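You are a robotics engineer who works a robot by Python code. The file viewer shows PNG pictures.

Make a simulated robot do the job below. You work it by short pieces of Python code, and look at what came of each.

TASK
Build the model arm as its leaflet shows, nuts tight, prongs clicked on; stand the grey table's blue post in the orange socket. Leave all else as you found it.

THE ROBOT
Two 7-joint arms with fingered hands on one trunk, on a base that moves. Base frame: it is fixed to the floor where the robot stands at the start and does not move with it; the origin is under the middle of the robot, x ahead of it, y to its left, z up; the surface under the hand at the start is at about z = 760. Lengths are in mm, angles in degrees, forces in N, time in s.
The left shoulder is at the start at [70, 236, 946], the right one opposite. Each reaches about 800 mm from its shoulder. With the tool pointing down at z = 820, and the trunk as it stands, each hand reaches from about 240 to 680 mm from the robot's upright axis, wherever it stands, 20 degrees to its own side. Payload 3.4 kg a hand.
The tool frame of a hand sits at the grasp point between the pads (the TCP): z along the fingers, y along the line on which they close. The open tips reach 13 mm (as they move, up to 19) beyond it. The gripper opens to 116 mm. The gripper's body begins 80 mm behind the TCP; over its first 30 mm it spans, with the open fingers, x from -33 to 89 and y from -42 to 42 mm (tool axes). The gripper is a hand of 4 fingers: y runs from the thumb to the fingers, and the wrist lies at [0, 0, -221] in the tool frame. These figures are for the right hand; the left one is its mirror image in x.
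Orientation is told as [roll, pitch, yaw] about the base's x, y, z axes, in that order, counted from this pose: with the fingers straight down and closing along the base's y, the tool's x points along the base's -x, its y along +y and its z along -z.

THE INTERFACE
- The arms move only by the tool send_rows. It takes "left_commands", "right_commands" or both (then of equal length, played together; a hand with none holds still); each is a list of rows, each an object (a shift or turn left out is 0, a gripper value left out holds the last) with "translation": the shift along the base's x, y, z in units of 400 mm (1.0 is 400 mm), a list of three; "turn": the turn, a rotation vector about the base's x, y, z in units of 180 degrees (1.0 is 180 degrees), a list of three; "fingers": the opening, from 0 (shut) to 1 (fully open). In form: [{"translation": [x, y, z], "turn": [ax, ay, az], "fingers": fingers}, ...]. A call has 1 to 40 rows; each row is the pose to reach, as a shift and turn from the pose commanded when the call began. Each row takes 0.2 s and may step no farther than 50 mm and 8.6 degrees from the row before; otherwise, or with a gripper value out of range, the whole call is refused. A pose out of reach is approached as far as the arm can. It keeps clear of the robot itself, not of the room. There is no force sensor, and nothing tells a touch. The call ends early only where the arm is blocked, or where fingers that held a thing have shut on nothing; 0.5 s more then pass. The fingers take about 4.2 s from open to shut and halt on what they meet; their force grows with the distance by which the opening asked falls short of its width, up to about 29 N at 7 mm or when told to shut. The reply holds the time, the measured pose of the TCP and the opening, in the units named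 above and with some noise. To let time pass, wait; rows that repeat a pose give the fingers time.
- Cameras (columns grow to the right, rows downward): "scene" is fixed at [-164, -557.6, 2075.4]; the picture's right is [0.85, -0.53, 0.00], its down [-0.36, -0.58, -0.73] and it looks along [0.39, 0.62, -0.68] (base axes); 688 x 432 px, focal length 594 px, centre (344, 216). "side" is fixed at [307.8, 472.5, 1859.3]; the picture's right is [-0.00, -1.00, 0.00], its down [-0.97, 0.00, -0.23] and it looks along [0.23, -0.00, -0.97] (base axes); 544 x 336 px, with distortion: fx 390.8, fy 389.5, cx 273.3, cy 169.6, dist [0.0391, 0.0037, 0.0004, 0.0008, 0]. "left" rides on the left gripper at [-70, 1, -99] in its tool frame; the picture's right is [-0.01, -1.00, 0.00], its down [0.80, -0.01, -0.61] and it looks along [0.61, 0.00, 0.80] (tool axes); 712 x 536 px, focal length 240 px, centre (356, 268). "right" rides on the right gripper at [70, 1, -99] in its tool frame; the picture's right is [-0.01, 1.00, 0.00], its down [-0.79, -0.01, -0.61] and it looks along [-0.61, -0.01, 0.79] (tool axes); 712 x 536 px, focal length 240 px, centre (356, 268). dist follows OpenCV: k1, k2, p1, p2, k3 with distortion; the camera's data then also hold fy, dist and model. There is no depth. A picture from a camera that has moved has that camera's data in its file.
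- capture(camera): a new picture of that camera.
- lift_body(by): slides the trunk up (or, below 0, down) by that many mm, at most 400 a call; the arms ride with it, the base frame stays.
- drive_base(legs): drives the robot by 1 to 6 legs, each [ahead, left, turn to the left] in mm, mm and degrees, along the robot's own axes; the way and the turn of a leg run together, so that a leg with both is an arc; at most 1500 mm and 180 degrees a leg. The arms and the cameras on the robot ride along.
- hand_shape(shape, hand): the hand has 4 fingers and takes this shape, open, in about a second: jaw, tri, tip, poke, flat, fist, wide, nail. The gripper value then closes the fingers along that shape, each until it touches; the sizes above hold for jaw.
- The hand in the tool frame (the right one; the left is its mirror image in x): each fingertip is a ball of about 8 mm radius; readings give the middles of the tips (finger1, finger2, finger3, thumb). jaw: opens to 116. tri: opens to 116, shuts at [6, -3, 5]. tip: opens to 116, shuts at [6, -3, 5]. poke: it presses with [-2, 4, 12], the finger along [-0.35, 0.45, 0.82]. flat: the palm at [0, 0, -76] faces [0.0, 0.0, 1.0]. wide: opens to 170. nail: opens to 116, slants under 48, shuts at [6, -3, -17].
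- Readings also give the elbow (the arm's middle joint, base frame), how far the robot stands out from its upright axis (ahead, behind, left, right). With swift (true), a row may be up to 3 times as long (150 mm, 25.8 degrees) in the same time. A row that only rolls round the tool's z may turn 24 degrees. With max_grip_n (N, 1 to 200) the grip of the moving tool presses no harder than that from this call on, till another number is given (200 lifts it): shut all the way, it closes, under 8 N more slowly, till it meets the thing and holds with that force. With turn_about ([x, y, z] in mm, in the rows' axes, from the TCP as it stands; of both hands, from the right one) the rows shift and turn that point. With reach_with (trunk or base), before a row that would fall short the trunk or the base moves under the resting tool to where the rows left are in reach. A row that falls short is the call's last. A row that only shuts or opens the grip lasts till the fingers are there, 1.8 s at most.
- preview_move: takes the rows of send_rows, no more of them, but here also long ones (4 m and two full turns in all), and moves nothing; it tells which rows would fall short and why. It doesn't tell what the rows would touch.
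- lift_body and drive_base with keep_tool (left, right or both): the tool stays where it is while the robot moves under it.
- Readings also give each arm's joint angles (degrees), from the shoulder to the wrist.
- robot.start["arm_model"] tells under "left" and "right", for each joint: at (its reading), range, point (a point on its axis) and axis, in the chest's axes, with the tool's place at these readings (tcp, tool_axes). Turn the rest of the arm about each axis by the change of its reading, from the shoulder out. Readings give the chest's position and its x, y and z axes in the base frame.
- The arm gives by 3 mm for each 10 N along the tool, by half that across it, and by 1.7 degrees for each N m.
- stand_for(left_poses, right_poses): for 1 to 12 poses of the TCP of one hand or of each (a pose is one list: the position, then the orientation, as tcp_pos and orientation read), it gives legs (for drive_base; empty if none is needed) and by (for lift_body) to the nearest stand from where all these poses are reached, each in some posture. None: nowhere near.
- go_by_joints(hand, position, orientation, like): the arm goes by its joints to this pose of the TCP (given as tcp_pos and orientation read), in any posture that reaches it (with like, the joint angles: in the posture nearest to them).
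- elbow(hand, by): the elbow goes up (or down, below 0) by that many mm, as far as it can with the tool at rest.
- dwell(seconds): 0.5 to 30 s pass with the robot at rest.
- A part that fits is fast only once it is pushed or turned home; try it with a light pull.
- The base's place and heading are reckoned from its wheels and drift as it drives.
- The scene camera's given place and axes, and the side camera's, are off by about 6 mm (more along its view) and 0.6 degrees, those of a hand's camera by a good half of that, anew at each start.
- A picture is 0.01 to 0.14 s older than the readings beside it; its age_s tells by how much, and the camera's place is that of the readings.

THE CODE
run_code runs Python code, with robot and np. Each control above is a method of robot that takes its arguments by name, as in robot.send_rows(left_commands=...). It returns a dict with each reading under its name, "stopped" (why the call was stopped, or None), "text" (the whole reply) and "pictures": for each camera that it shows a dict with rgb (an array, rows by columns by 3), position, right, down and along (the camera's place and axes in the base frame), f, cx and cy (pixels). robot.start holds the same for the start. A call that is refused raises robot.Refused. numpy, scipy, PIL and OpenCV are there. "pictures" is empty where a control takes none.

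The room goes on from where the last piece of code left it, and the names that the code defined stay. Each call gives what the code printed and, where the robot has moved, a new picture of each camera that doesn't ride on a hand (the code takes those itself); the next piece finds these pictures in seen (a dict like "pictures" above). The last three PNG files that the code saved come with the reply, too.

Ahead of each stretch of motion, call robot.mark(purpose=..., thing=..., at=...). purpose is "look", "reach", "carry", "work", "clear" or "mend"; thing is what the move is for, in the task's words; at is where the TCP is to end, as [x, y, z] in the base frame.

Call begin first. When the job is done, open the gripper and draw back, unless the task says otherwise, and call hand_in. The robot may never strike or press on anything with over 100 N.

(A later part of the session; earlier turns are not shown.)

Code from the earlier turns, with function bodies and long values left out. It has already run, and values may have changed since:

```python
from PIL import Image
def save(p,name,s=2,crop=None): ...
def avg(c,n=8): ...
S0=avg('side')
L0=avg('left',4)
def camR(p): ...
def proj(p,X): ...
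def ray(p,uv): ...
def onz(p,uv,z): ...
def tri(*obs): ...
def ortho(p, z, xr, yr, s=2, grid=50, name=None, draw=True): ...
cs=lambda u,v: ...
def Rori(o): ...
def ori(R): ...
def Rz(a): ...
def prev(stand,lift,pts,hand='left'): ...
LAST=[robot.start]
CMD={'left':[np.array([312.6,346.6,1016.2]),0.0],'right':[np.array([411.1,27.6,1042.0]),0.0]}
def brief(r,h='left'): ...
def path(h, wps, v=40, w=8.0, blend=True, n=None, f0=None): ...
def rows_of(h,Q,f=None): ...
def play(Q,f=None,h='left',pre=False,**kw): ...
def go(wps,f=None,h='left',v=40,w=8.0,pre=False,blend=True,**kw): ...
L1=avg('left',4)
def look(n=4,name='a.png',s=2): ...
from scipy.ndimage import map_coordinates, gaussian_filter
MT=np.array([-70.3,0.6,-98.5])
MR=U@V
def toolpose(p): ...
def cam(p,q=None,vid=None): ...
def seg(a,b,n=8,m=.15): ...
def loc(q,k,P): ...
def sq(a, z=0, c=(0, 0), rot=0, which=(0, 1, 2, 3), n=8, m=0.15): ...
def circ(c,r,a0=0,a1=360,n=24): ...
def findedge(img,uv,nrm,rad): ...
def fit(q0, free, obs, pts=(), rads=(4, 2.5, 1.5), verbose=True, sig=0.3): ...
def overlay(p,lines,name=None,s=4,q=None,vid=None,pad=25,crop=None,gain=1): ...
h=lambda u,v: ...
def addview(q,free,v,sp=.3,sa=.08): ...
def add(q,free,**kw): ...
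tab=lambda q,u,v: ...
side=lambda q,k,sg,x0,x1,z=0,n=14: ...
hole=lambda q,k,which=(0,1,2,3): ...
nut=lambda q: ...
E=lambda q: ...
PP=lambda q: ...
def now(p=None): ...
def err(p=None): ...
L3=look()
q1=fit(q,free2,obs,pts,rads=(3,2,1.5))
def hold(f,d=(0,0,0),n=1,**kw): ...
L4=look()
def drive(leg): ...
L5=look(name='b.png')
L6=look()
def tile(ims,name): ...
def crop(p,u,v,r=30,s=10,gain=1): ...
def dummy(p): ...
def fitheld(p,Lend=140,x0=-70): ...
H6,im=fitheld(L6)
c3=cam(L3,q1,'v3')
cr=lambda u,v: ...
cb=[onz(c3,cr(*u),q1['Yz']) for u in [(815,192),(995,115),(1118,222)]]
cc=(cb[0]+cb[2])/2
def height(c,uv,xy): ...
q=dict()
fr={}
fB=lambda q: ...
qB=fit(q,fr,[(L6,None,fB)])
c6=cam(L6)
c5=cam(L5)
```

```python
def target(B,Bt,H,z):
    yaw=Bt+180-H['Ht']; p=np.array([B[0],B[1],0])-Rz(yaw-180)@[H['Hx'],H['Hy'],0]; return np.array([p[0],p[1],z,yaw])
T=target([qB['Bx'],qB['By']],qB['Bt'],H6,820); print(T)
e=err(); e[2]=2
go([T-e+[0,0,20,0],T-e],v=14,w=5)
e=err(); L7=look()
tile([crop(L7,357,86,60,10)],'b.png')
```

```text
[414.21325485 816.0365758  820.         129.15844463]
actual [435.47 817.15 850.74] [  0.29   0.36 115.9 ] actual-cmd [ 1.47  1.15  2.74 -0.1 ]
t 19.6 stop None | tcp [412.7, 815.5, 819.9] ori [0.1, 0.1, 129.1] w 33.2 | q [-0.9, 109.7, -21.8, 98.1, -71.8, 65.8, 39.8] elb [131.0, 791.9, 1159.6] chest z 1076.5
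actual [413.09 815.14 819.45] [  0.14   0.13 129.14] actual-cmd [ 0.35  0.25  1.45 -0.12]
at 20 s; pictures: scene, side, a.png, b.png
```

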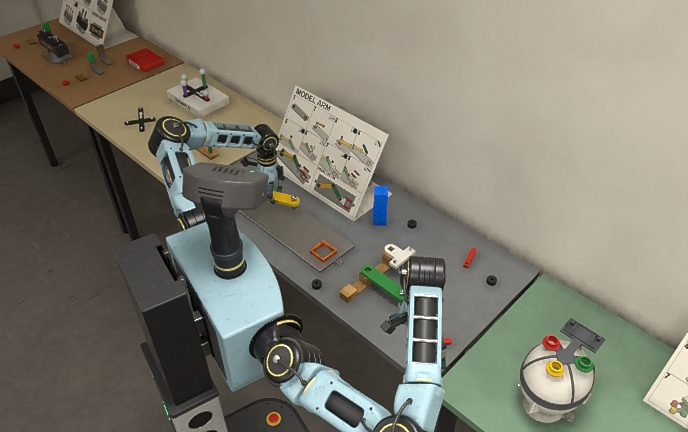

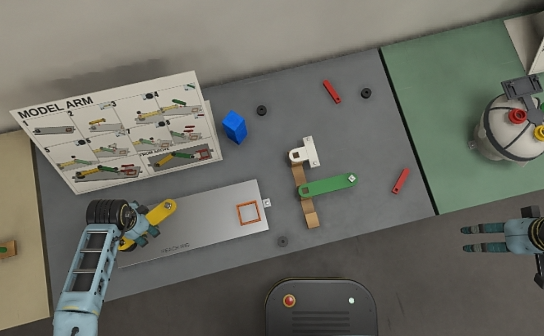

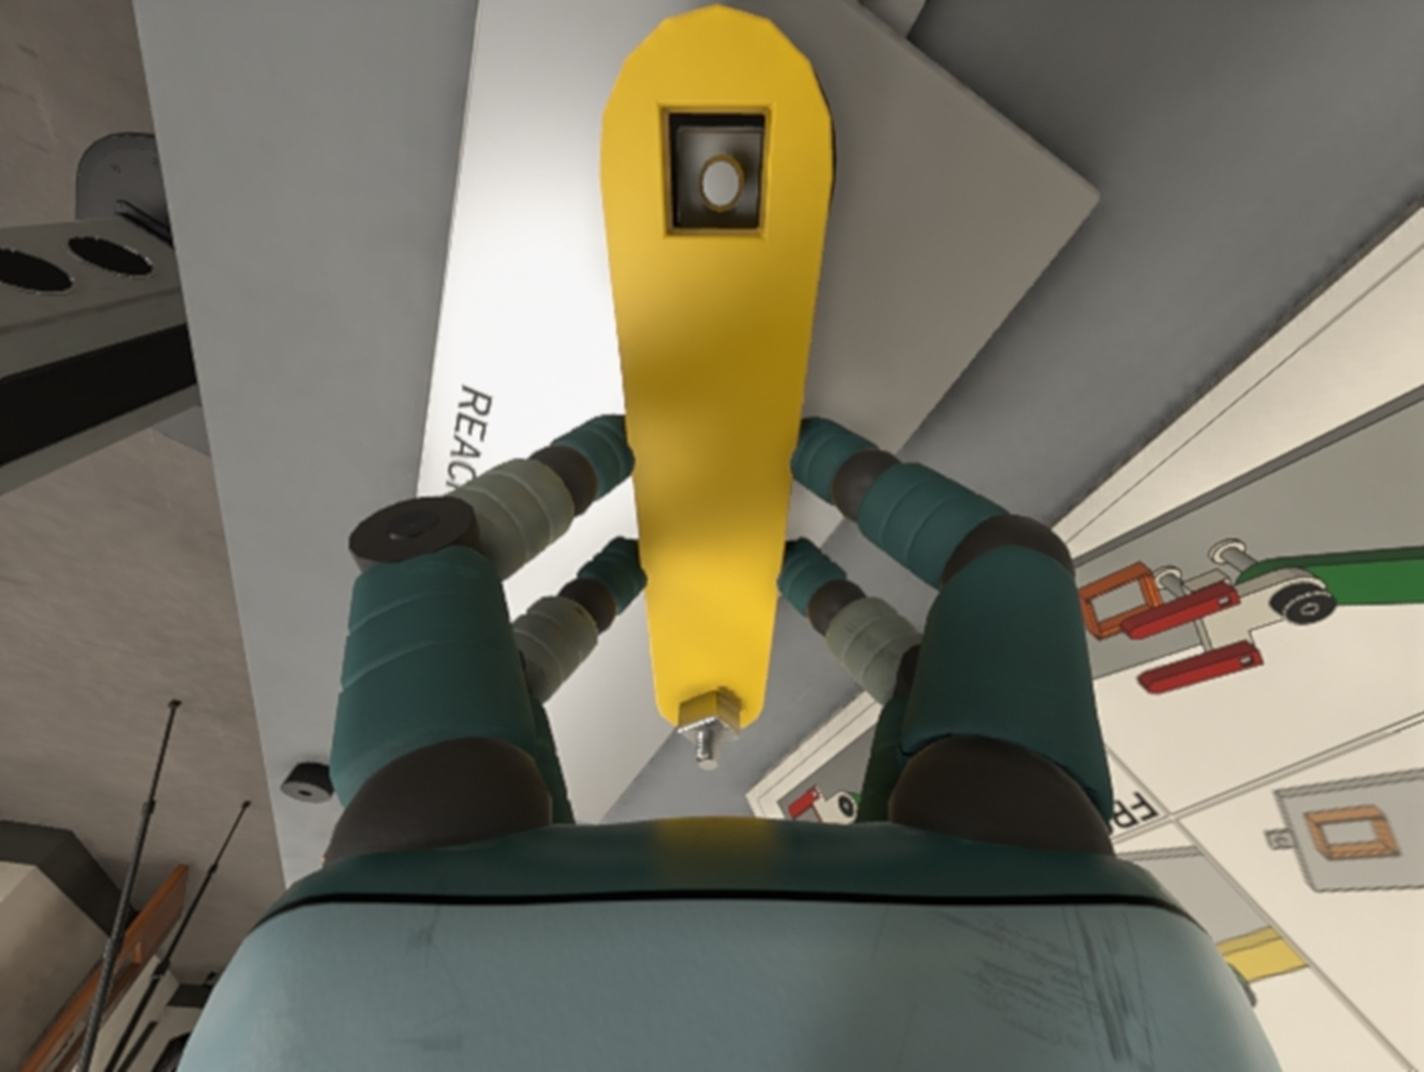

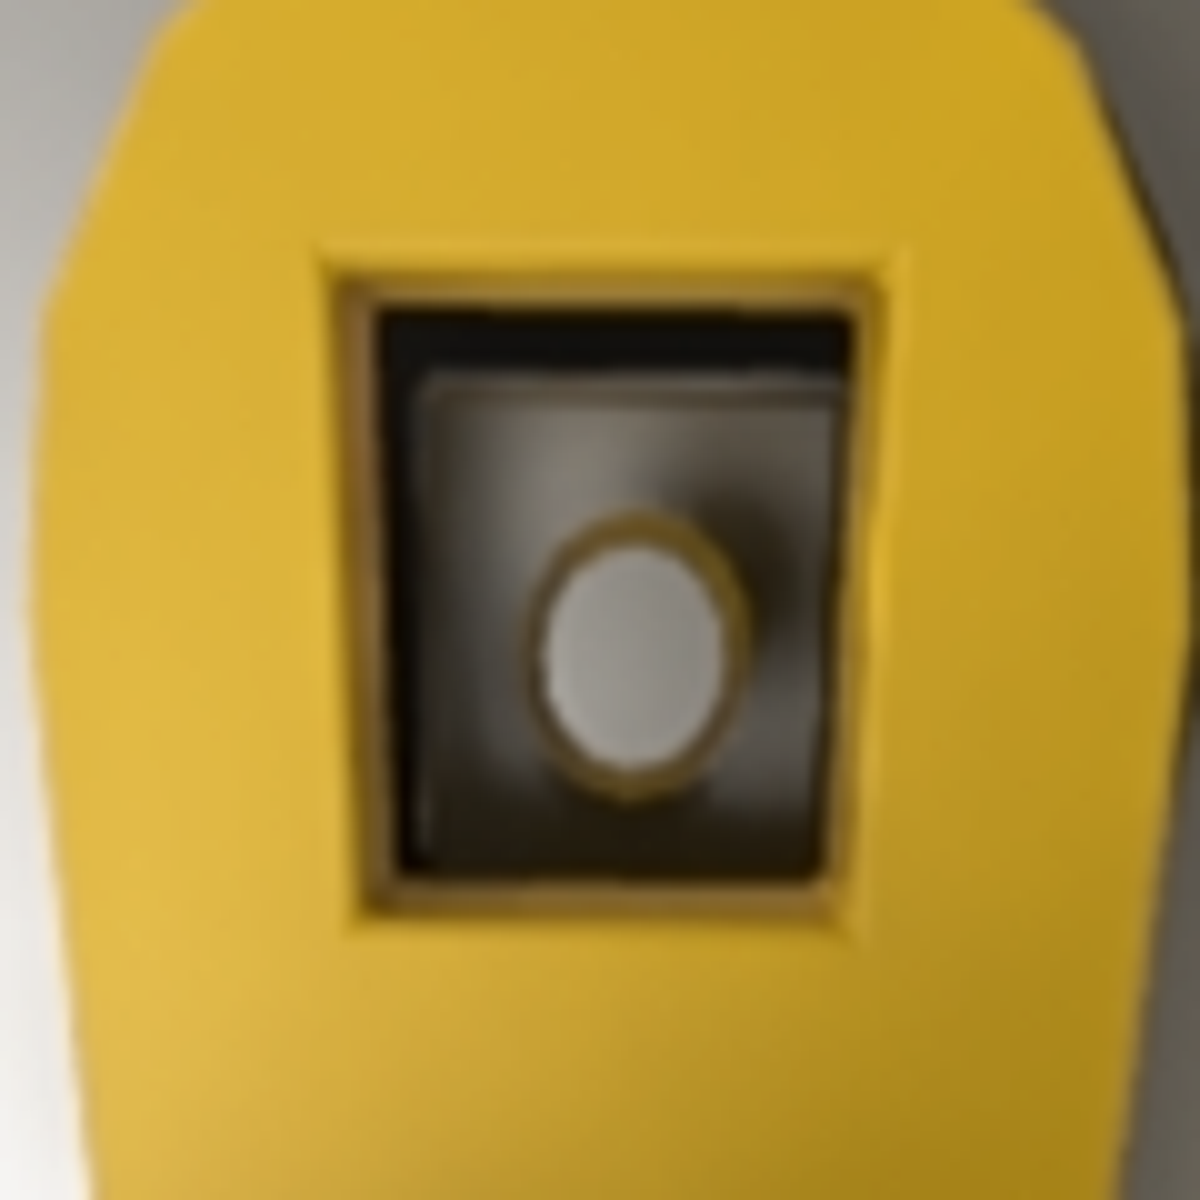

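```python
def heldworld(p,H,pt):
    t,R=toolpose(p); return t+R@Rori([0,0,180]).T@loc(H,'H',pt)
def studoff(p,H,qB,name='b.png'):
    hb=heldworld(p,H,[0,0,-H['th']])
    q=dict(qB); q.update(Ux=hb[0],Uy=hb[1],Uz=hb[2],Ut=now(p)[1][2]-180+H['Ht'],a=8.34)
    f=lambda q:[loc(q,'B',circ([0,0,q['sh']],q['sr'],0,360,24))]+[loc(q,'U',l) for l in sq(q['a'])]
    q=fit(q,dict(Bx=3,By=3,sr=.3,Ux=1,Uy=1,a=.3),[(p,None,f)],rads=(4,2,1.5))
    if name: overlay(p,f(q),name,s=8)
    d=np.array([q['Bx']-q['Ux'],q['By']-q['Uy']]); print('stud - hole',d.round(2),'hole bottom z',hb[2].round(2)); return d,q
d,qq=studoff(L7,H6,qB)
q=dict(qB); fr=dict(Bx=3,By=3,Bz=3,Bt=3,s=.5,R=1,bh=1,sh=2,sr=.3); addview(q,fr,'v6',.4); addview(q,fr,'v7',.4)
add(q,fr,Kx=(453,20),Ky=(925,20),Kz=(766.5,1),Kt=(14.2,1),Kw=(150,10))
k=onz(c6,h(945,47),766.5); q['Kx'],q['Ky']=k[:2]; q['Kw']=(k-onz(c6,h(395,200),766.5))@Rz(14.2)[:,0]
fK=lambda a,b,c:(lambda q:[loc(q,'K',l) for l in [seg([0,0,0],[-a,0,0]),seg([0,0,0],[0,-b,0],12),seg([-q['Kw'],-20,0],[-q['Kw'],-c,0],12)]])
f7=lambda q:[loc(q,'B',l) for l in sq(q['s'],which=(2,))+[circ([0,0,q['sh']],q['sr'],0,360,16)]]
qB2=fit(q,fr,[(L6,'v6',fB),(L6,'v6',fK(35,90,120)),(L7,'v7',f7),(L7,'v7',fK(50,90,120))])
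```

```text
Bx=368.72(0.05) By=869.47(0.03) sr=3.54(0.03) Ux=367.47(0.03) Uy=869.39(0.03) a=8.33(0.02)
med px [0.12]
stud - hole [1.26 0.08] hole bottom z 810.03
Bx=368.73(0.31) By=869.54(0.29) Bz=805.09(0.84) Bt=-50.72(0.37) s=7.93(0.06) R=24.39(0.18) bh=12.24(0.43) sh=10.15(0.28) sr=3.07(0.03) v6x=0.06(0.31) v6y=-0.59(0.29) v6z=-0.20(0.32) v6a=-0.05(0.06) v6b=-0.03(0.07) v6c=0.00(0.06) v7x=-0.07(0.31) v7y=0.60(0.29) v7z=0.26(0.28) v7a=0.01(0.07) v7b=-0.03(0.08) v7c=0.01(0.07) Kx=448.11(0.47) Ky=931.03(0.42) Kz=766.06(0.87) Kt=14.12(0.09) Kw=152.53(0.81)
med px [0.08, 0.09, 0.25, 0.1]
at 20 s; pictures: b.png
```

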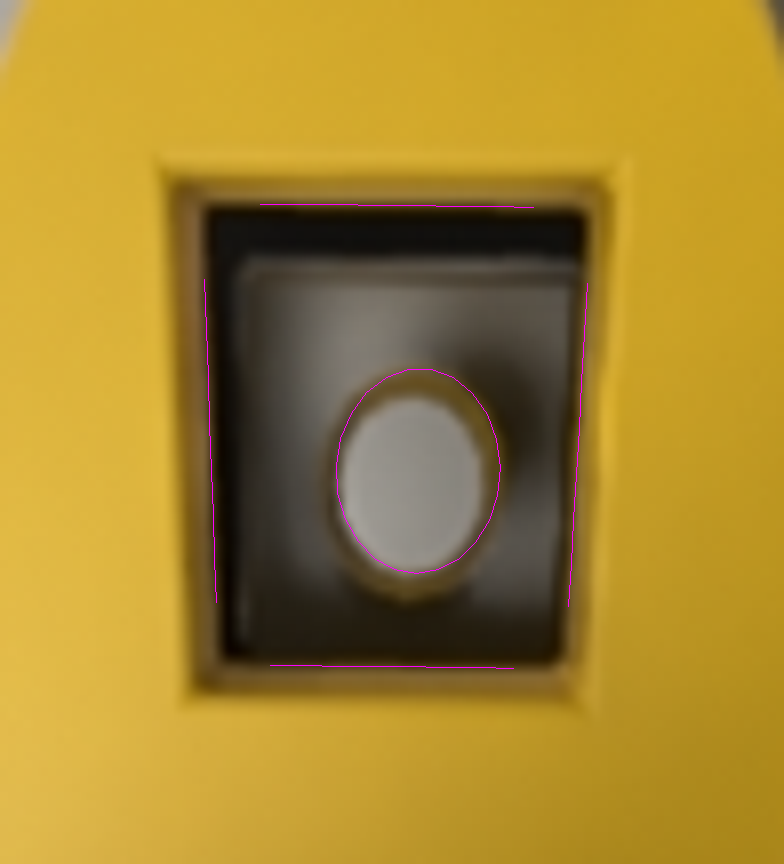

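```python
def studoff(p,H,qB,name='b.png'):
    hb=heldworld(p,H,[0,0,-H['th']])
    q={k:v for k,v in qB.items() if k[0]!='v'}; q.update(Ux=hb[0],Uy=hb[1],Uz=hb[2],Ut=now(p)[1][2]-180+H['Ht'],a=8.34,sr=3.07)
    c=cam(p); g=p['rgb'][...,2].astype(float); best=None
    for dx in np.arange(-4,4.01,.25):
        for dy in np.arange(-4,4.01,.25):
            m=[]
            for r in (2.7,3.45):
                uv=proj(c,circ([hb[0]+dx,hb[1]+dy,q['Bz']+q['sh']],r))-.5; m.append(map_coordinates(g,[uv[:,1],uv[:,0]],order=1).mean())
            if best is None or m[0]-m[1]>best[0]: best=(m[0]-m[1],hb[0]+dx,hb[1]+dy)
    q['Bx'],q['By']=best[1:]
    f=lambda q:[loc(q,'B',circ([0,0,q['sh']],q['sr'],0,360,24))]+[loc(q,'U',l) for l in sq(q['a'])]
    q=fit(q,dict(Bx=3,By=3,sr=.1,Ux=1,Uy=1,a=.3),[(p,None,f)],rads=(1.5,1.2))
    if name: overlay(p,f(q),name,s=7,pad=15)
    d=np.array([q['Bx']-q['Ux'],q['By']-q['Uy']]); print('stud - hole',d.round(2),'hole bottom z',hb[2].round(2)); return d,q
d,qq=studoff(L7,H6,qB2)
def rel(d,n=2,f=None,**kw):
    c=CMD['left']; p=np.r_[c[0],c[1]]; d=np.r_[d,np.zeros(4-len(d))]
    return play([p+d*(i+1)/n for i in range(n)],f=f,**kw)
rel([d[0],d[1],-3.2])
e=err(); L8=look(name=None); d,qq=studoff(L8,H6,qB2)
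```

```text
Bx=368.84(0.03) By=868.88(0.03) sr=3.10(0.02) Ux=367.47(0.03) Uy=869.39(0.03) a=8.33(0.02)
med px [0.06]
stud - hole [ 1.37 -0.5 ] hole bottom z 810.03
t 20.3 stop None | tcp [414.3, 813.7, 816.9] ori [0.1, 0.2, 129.1] w 33.2 | q [-1.6, 109.2, -21.2, 97.9, -72.3, 65.7, 40.1] elb [129.7, 795.0, 1157.0] chest z 1076.5
actual [413.44 815.24 818.13] [9.0000e-02 1.8000e-01 1.2904e+02] actual-cmd [-0.67  0.86  3.33 -0.22]
Bx=368.37(0.03) By=869.79(0.03) sr=3.16(0.02) Ux=367.93(0.03) Uy=869.58(0.02) a=8.35(0.02)
med px [0.06]
stud - hole [0.44 0.22] hole bottom z 808.63
at 20 s; pictures: scene, side, b.png
```

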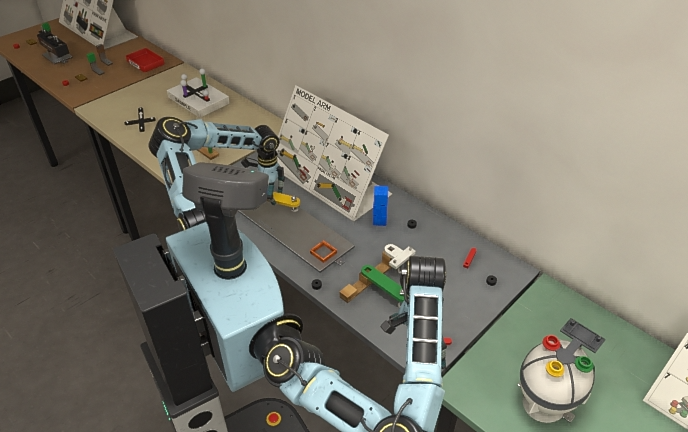

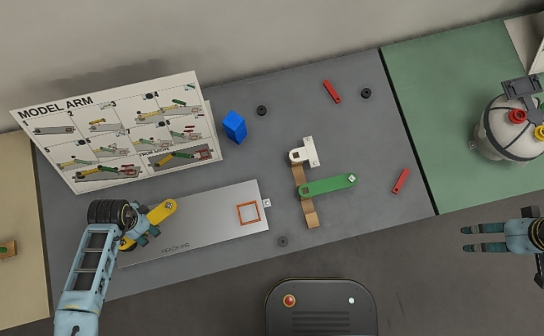

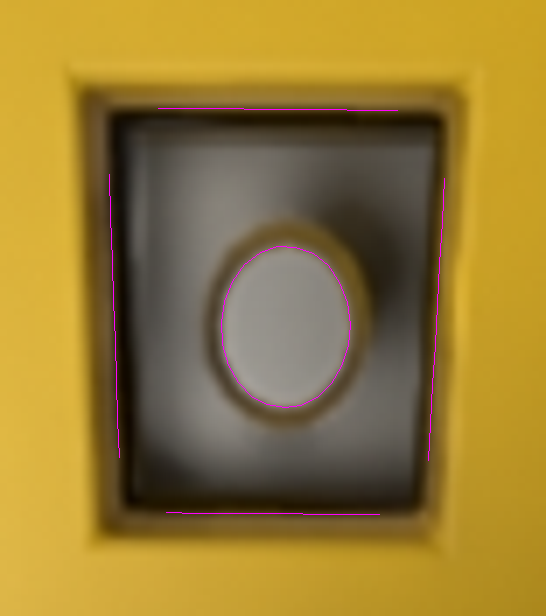

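```python
c=CMD['left']; p=np.r_[c[0],c[1]]
play([p+[.5,.22,-1,0],p+[.5,.22,-3,0],p+[.5,.22,-5,0],p+[.5,.22,-7.5,0]])
e=err(); L9=look(name=None); H9,_=fitheld(L9); d,qq=studoff(L9,H6,qB2)
```

```text
t 21.5 stop None | tcp [415.4, 815.0, 810.4] ori [0.1, 0.1, 129.2] w 32.9 | q [-2.9, 108.2, -20.4, 97.5, -73.3, 65.4, 40.3] elb [134.0, 793.8, 1151.7] chest z 1077.4
actual [415.07 815.14 810.07] [3.0000e-02 1.4000e-01 1.2916e+02] actual-cmd [ 0.46  0.54  2.77 -0.1 ]
Hx=-70.11(0.05) Hy=-1.17(0.05) Hz=2.14(0.18) Ht=0.24(0.03) Hp=0.78(0.15) Hr=0.47(0.36)
med px [0.23]
Bx=369.07(0.03) By=869.31(0.03) sr=3.08(0.02) Ux=369.19(0.04) Uy=869.73(0.04) a=8.33(0.02)
med px [0.14]
stud - hole [-0.13 -0.42] hole bottom z 800.63
at 21 s; pictures: scene, side, b.png
```

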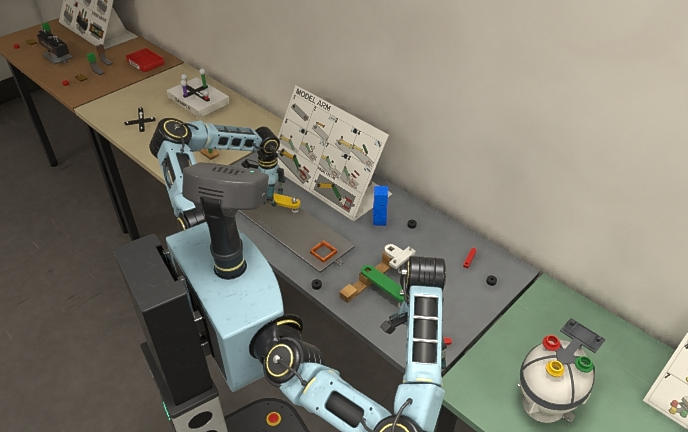

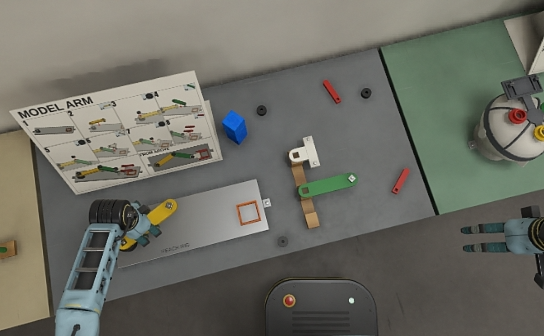

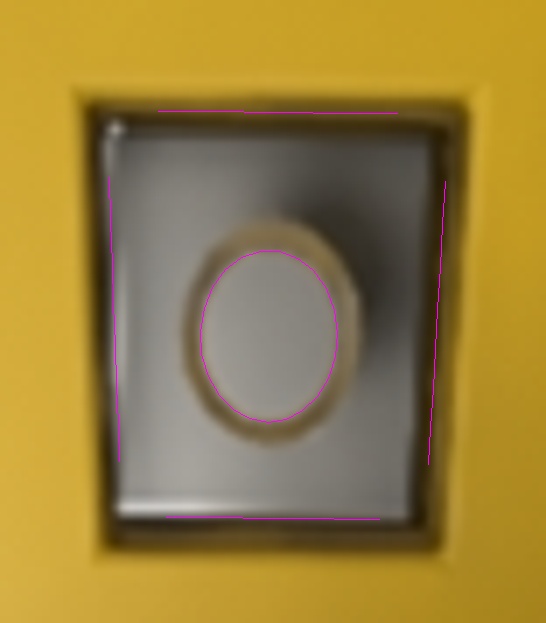

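```python
rel([-.1,-.4,-8.3],n=3)
e=err(); L10=look(); H10,_=fitheld(L10); print(LAST[-1]['left_fingertips'])
tile([crop(L9,357,86,45,8),crop(L10,357,86,45,8)],'b.png')
```

```text
t 22.5 stop None | tcp [414.2, 815.9, 806.4] ori [0.1, 0.2, 129.2] w 33.3 | q [-3.9, 107.4, -19.6, 97.1, -73.9, 65.2, 40.5] elb [131.5, 793.6, 1145.7] chest z 1076.3
actual [415.06 814.65 805.77] [7.000e-02 5.000e-02 1.292e+02] actual-cmd [ 0.55  0.45  6.77 -0.06]
Hx=-70.82(0.05) Hy=-0.74(0.05) Hz=1.77(0.19) Ht=0.25(0.03) Hp=0.19(0.17) Hr=-3.02(0.37)
med px [0.22]
[[-18.5, 24.2, 4.0], [19.0, 24.3, 3.9], [19.4, -22.4, 3.9], [-19.3, -23.3, 4.3]]
at 23 s; pictures: scene, side, a.png, b.png
```

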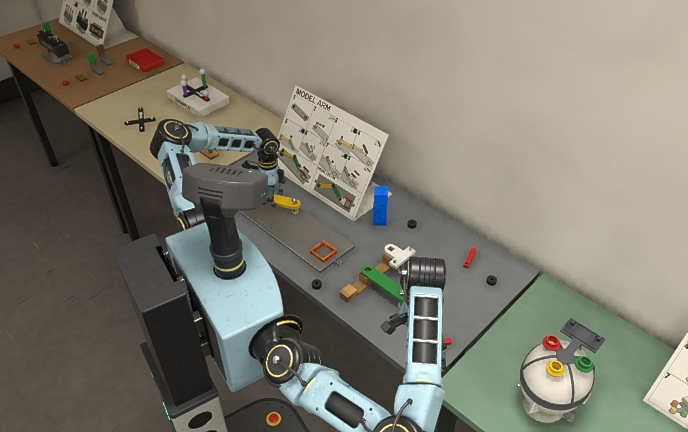

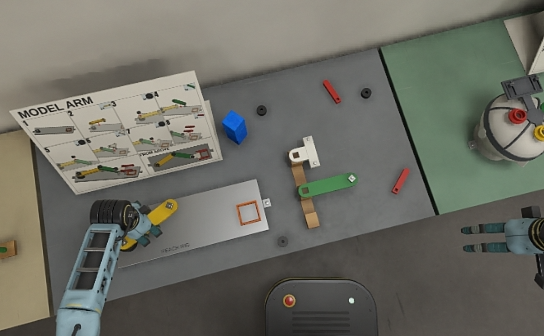

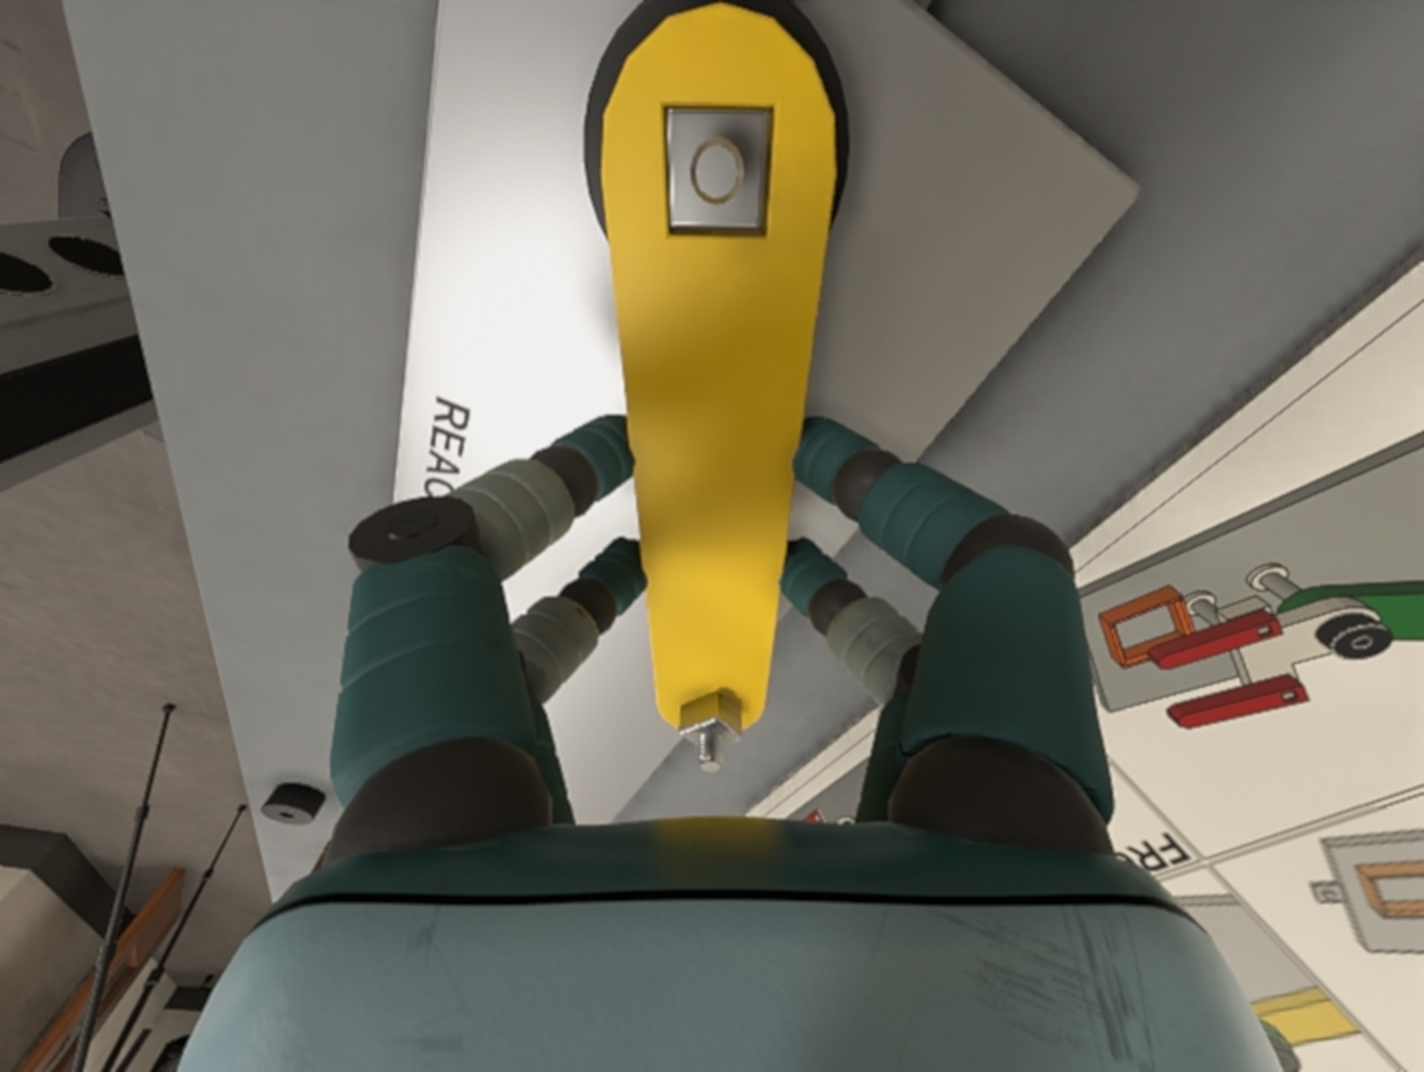

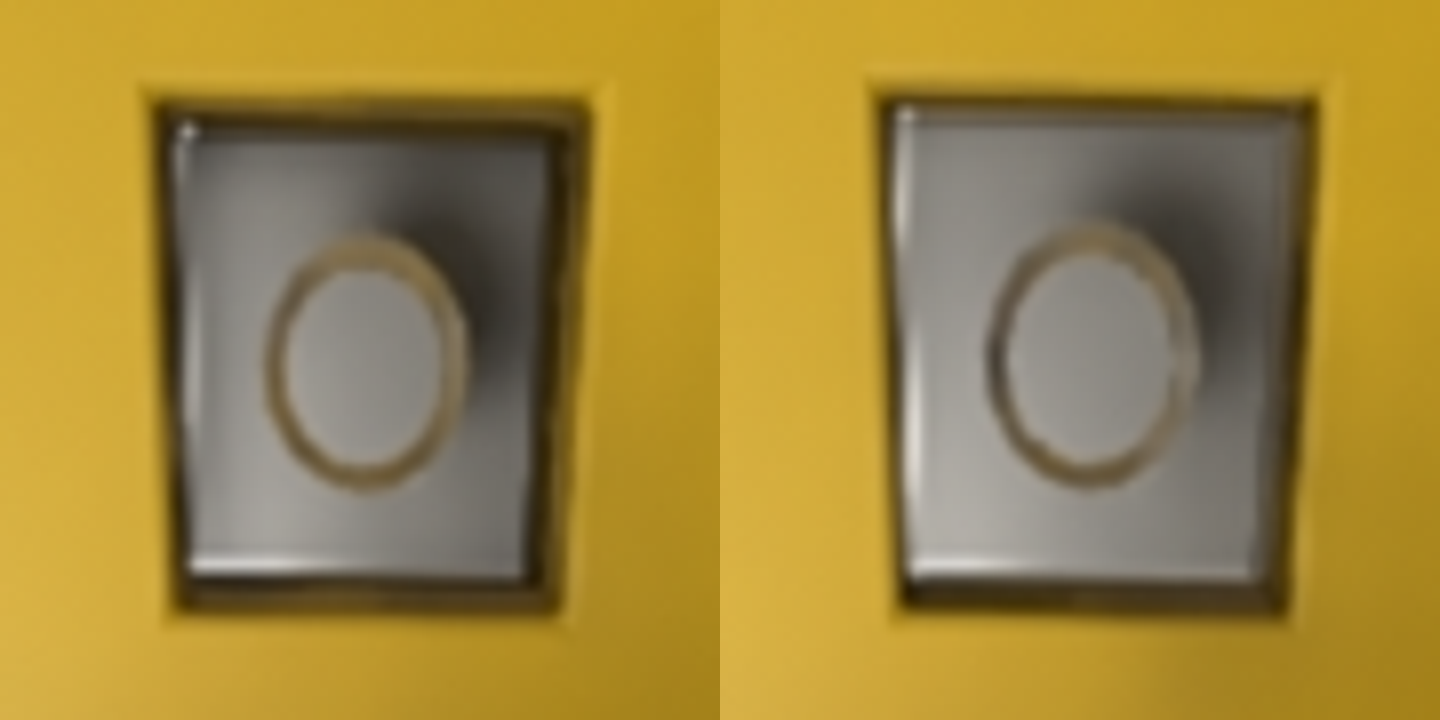

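```python
robot.mark(purpose='clear',thing='yellow link of the model arm',at=[414,814,860])
c=CMD['left']; p=np.r_[c[0],c[1]]
Q=[p+[0,0,2.5,0],p+[0,0,2.5,0],p+[0,0,12,0],p+[0,0,32,0],p+[0,0,50,0],p+[0,0,58,0]]
play(Q,f=[None,.5,.55,.6,.65,.7])
L11=look(name='b.png')
robot.mark(purpose='reach',thing='first nut',at=[372,449,776])
r=robot.hand_shape(shape='tri',hand='left'); brief(r); print(r['left_fingertips'])
go([(376,449,835,165)],f=0.5,pre=True)
print(LAST[-1]['left_fingertips'])
e=err(); L12=look()
```

```text
t 25.0 stop None | tcp [414.3, 814.5, 858.9] ori [0.1, 0.2, 129.1] w 80.3 | q [2.8, 112.9, -21.3, 98.2, -68.4, 69.9, 38.8] elb [122.4, 787.6, 1176.1] chest z 1075.6
t 25.9 stop None | tcp [414.3, 814.4, 858.9] ori [0.1, 0.2, 129.1] w 114.6 | q [2.8, 112.9, -21.2, 98.2, -68.4, 70.0, 38.8] elb [125.7, 784.1, 1172.6] chest z 1075.6
[[-19.2, 65.6, 4.4], [19.5, 66.1, 4.1], [18.9, -64.4, 4.6], [-19.3, -65.7, 4.9]]
t 28.9 stop None | tcp [374.8, 451.4, 837.2] ori [0.0, -0.3, 165.0] w 57.1 | q [-45.1, 140.3, 40.7, 132.8, -73.7, 56.8, 148.5] elb [276.3, 690.0, 1220.0] chest z 1076.6
[[-19.3, 37.4, 3.7], [19.4, 35.9, 4.5], [18.9, -36.9, 5.0], [-18.4, -37.7, 4.8]]
actual [376.65 449.46 838.46] [ 3.0000e-02 -1.2000e-01  1.6498e+02] actual-cmd [ 0.65  0.46  3.46 -0.02]
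at 29 s; pictures: scene, side, b.png, a.png
```

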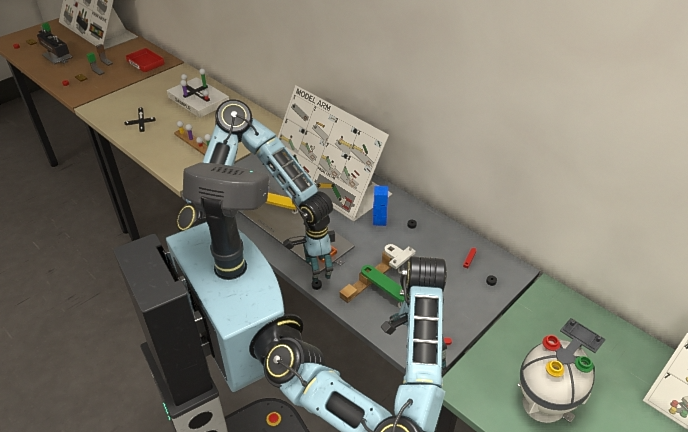

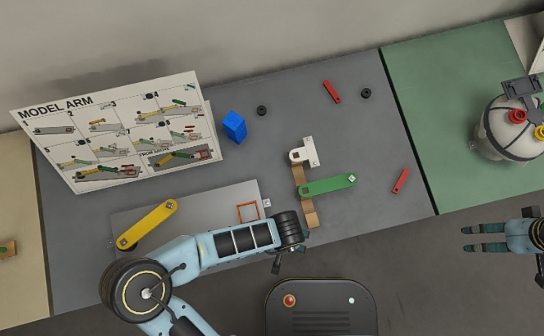

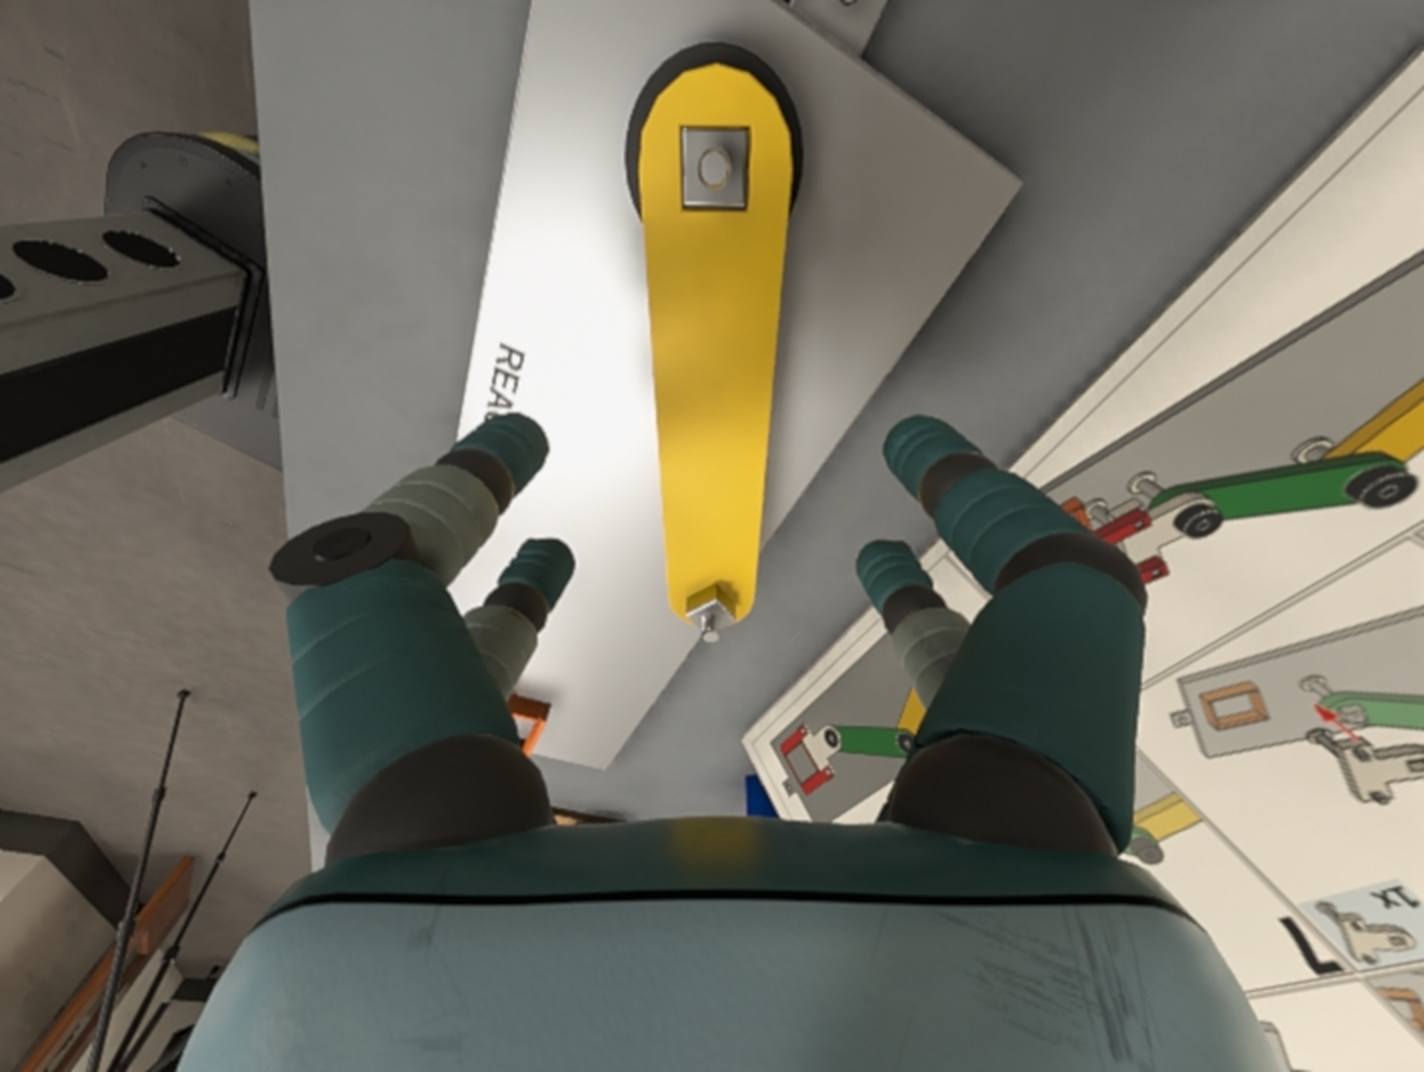

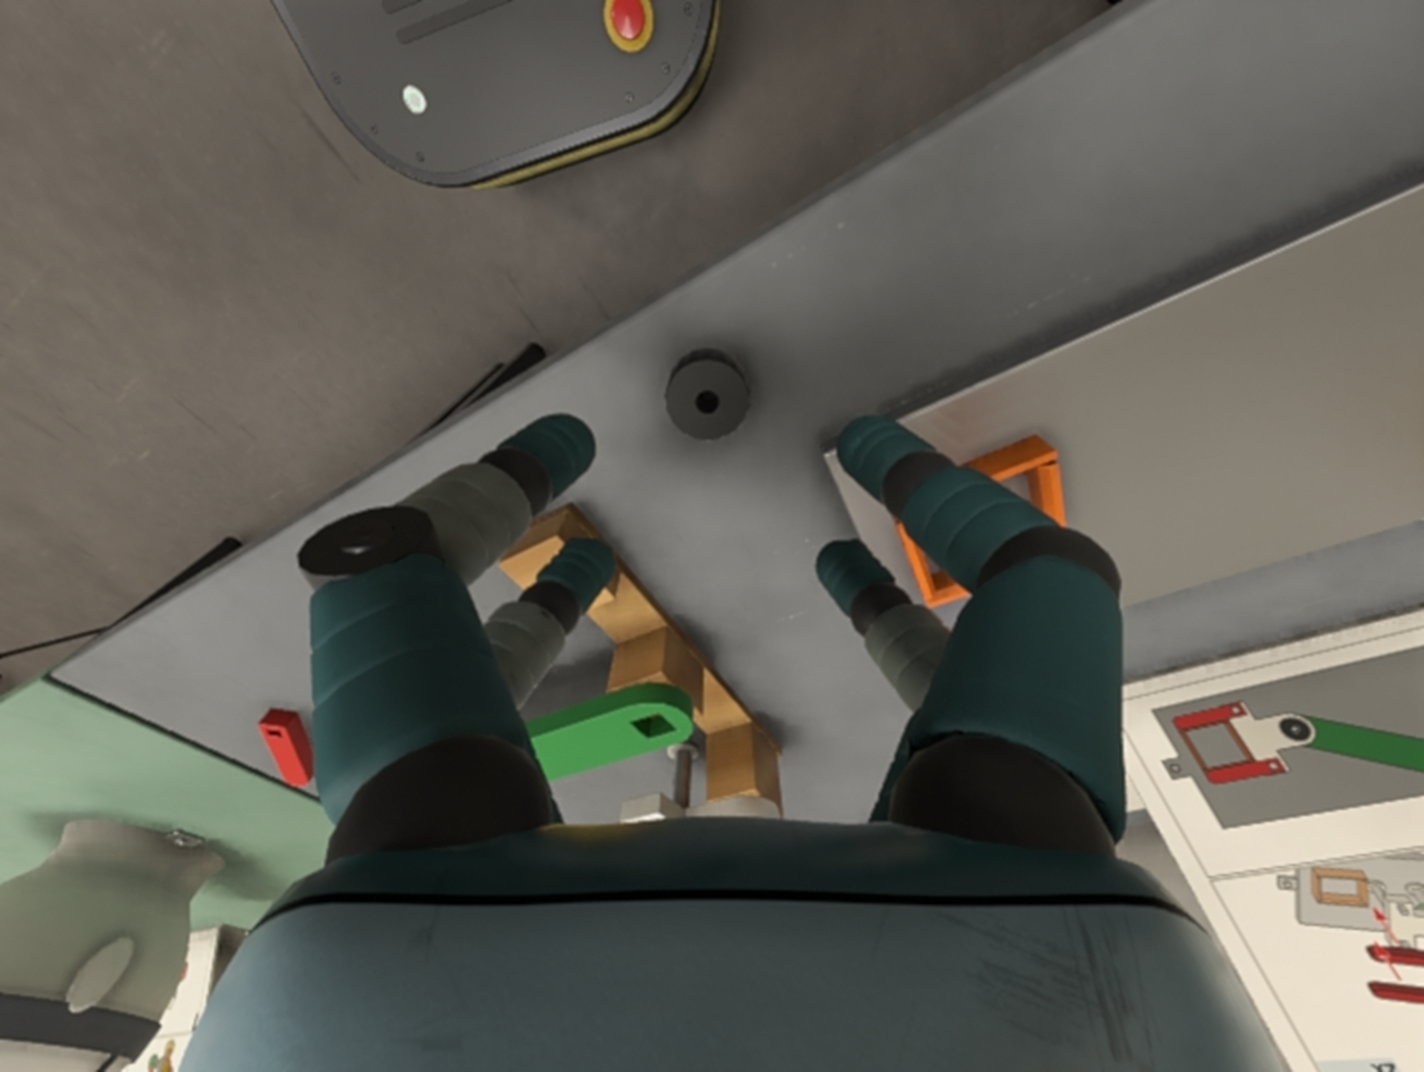

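```python
def nutlines(q,c,k='N',half=75,bottom=True):
    P=np.array([q[k+'x'],q[k+'y'],q[k+'z']]); d=P-c['position']; a=np.degrees(np.arctan2(d[1],d[0]))
    L=[circ(P,q['nr'],n=16),circ(P,q['Nr'],a-half,a+half,16)]
    if bottom: L.append(circ(P-[0,0,q['nh']],q['Nr'],a+180-50,a+180+50,10))
    return L
def fitnut(p,uv,z=775,name='b.png',sz=.5):
    c=cam(p); P=onz(c,uv,z); q={}; fr={}
    add(q,fr,Nx=(P[0],5),Ny=(P[1],5),Nz=(z,sz),Nr=(14.53,.2),nr=(4.02,.2),nh=(15,1))
    f=lambda q:nutlines(q,c); q=fit(q,fr,[(p,None,f)],rads=(2.5,1.5)); overlay(p,f(q),name,s=8,gain=1.6); return q
qN=fitnut(L12,h(707,402))
print(tri((cam(L12),h(707,402)),(cam(L10),h(287,814)),(cam(L7),h(305,792))))
def err(p=None):
    t,o=now(p); t=(t+np.array(LAST[-1]['left_tcp_pos']))/2; c=CMD['left']; e=np.r_[t-c[0],o[2]-c[1]]; print('actual',t.round(2),o.round(2),'actual-cmd',e.round(2)); return e
np.set_printoptions(suppress=True)
e=err(); e[2]=2.3
T=np.array([qN['Nx'],qN['Ny'],775.5,165])
Q=path('left',[T-e+[0,0,30,0],T-e],v=18); play(Q,f=0.27)
e=err(); L13=look(); print(LAST[-1]['left_fingertips'])
```

```text
Nx=370.21(0.20) Ny=448.02(0.08) Nz=774.97(0.49) Nr=14.49(0.08) nr=4.08(0.06) nh=13.92(0.52)
med px [0.1]
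(array([369.5, 448. , 774.7]), [array([-0.1, -0.8]), array([-0.1,  0.2]), array([0.5, 0.1])])
actual [375.72 450.43 837.83] [  0.03  -0.12 164.98] actual-cmd [-0.28  1.43  2.83 -0.02]
t 30.5 stop None | tcp [369.9, 447.1, 774.9] ori [0.1, -0.3, 165.0] w 30.0 | q [-56.1, 143.8, 38.6, 131.2, -86.4, 50.9, 156.4] elb [306.6, 677.1, 1185.6] chest z 1076.8
actual [370.62 446.51 775.29] [  0.08  -0.26 164.88] actual-cmd [ 0.14 -0.08  2.09 -0.15]
[[-19.0, 22.8, 4.8], [19.2, 22.9, 5.0], [19.2, -22.9, 5.6], [-19.0, -22.8, 3.9]]
at 31 s; pictures: scene, side, b.png, a.png
```

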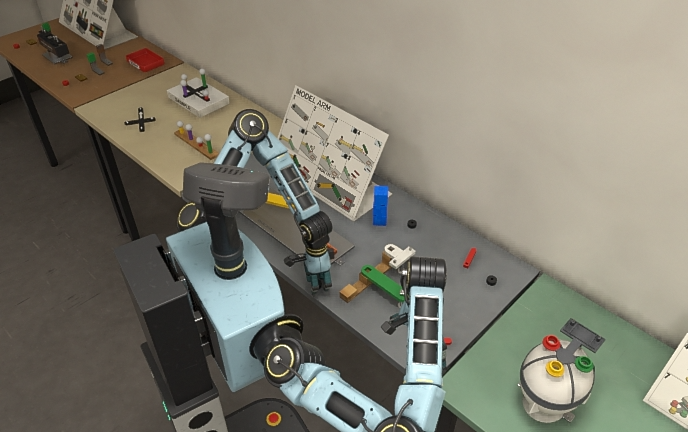

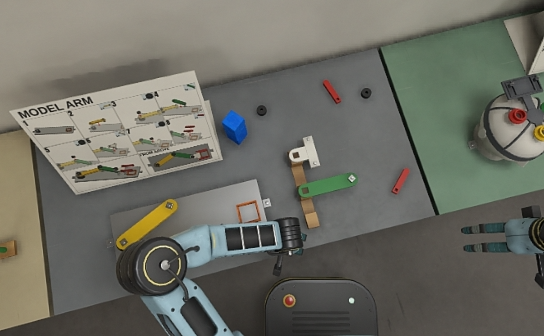

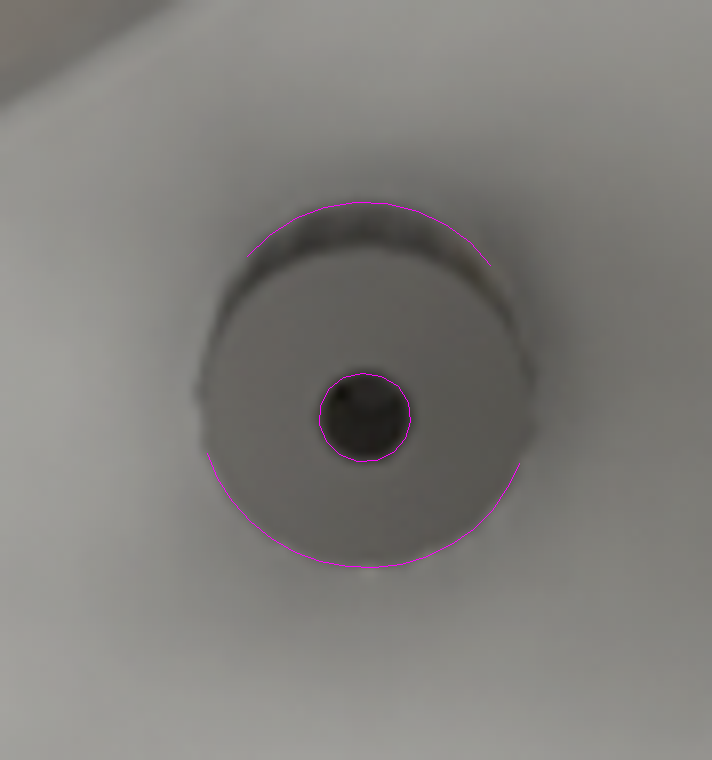

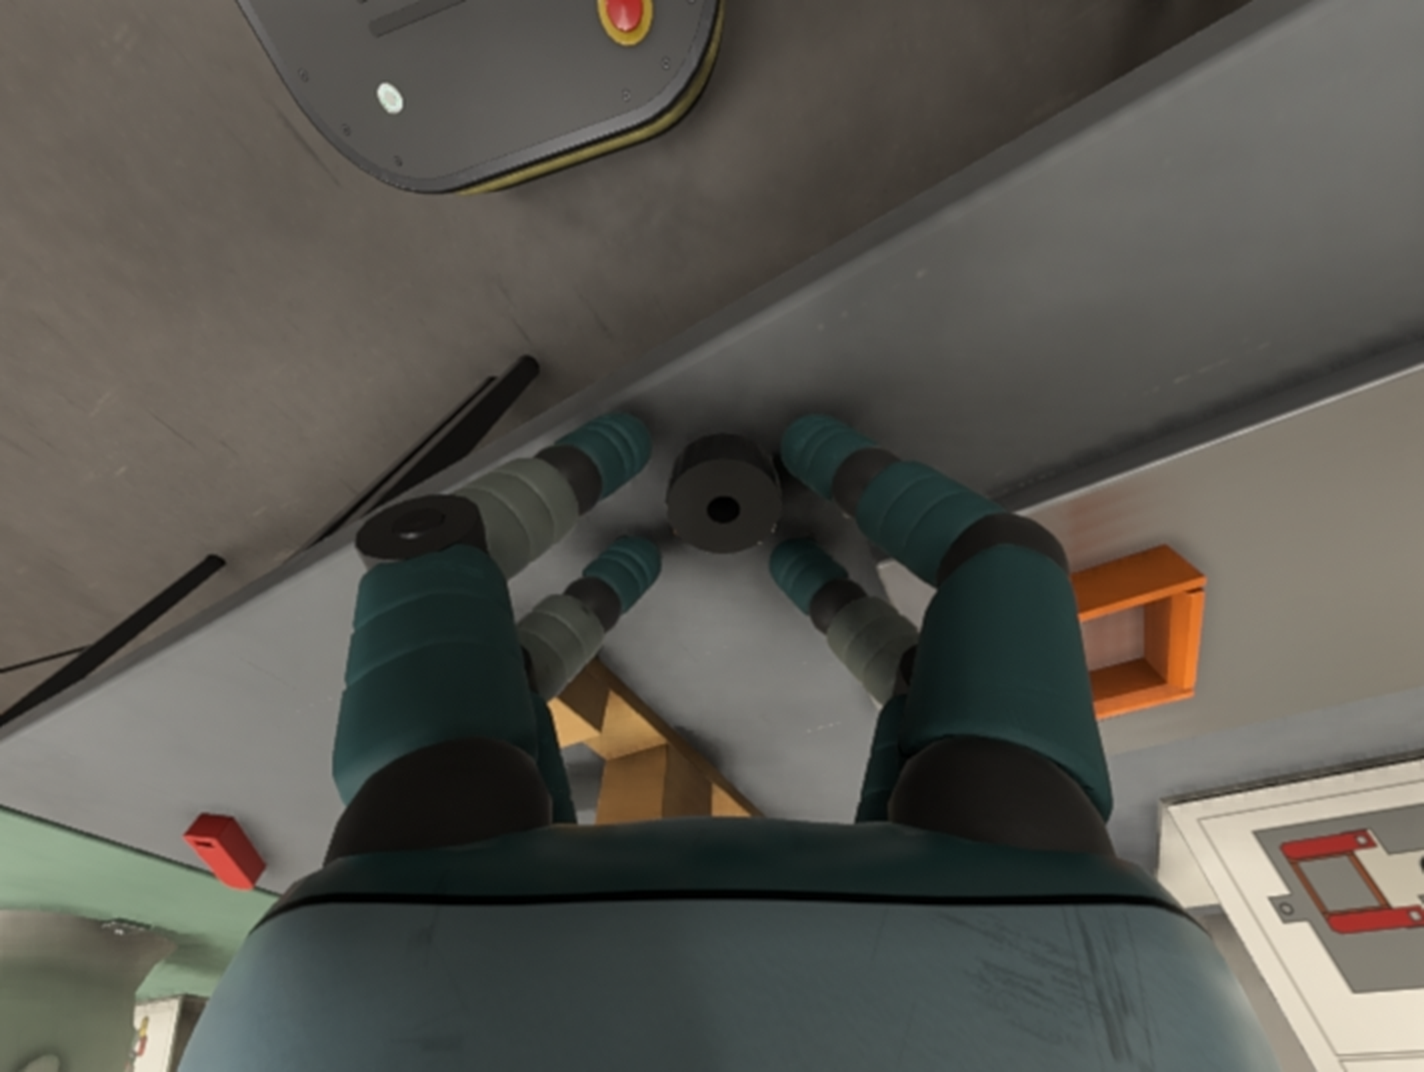

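```python
qN=fitnut(L13,h(723,509),z=774.5,sz=1)
t,o=now(L13); d=np.array([qN['Nx'],qN['Ny'],qN['Nz']])-t; print(d)
c=CMD['left']; p=np.r_[c[0]+[d[0],d[1],-.8],c[1]]
play([p,p],f=[.2,0])
e=err(); L14=look(); print(LAST[-1]['left_fingertips'])
tile([crop(L14,358,250,70,8,1.6)],'b.png')
```

```text
Nx=369.44(0.55) Ny=448.28(0.13) Nz=774.36(0.81) Nr=14.49(0.12) nr=4.16(0.05) nh=14.03(0.33)
med px [0.08]
[-1.90848857  2.36768841 -1.3191585 ]
t 32.5 stop None | tcp [368.9, 449.3, 775.3] ori [0.1, -0.2, 165.0] w 5.5 | q [-55.9, 143.3, 38.2, 131.7, -86.9, 50.8, 156.5] elb [303.2, 680.1, 1184.7] chest z 1076.8
actual [369.14 448.89 775.56] [  0.02  -0.14 164.88] actual-cmd [ 0.56 -0.07  3.16 -0.14]
[[-17.9, 5.9, 3.1], [19.4, 4.4, 0.5], [18.6, -6.2, 3.3], [-20.4, -1.1, -1.2]]
at 33 s; pictures: scene, side, a.png, b.png
```

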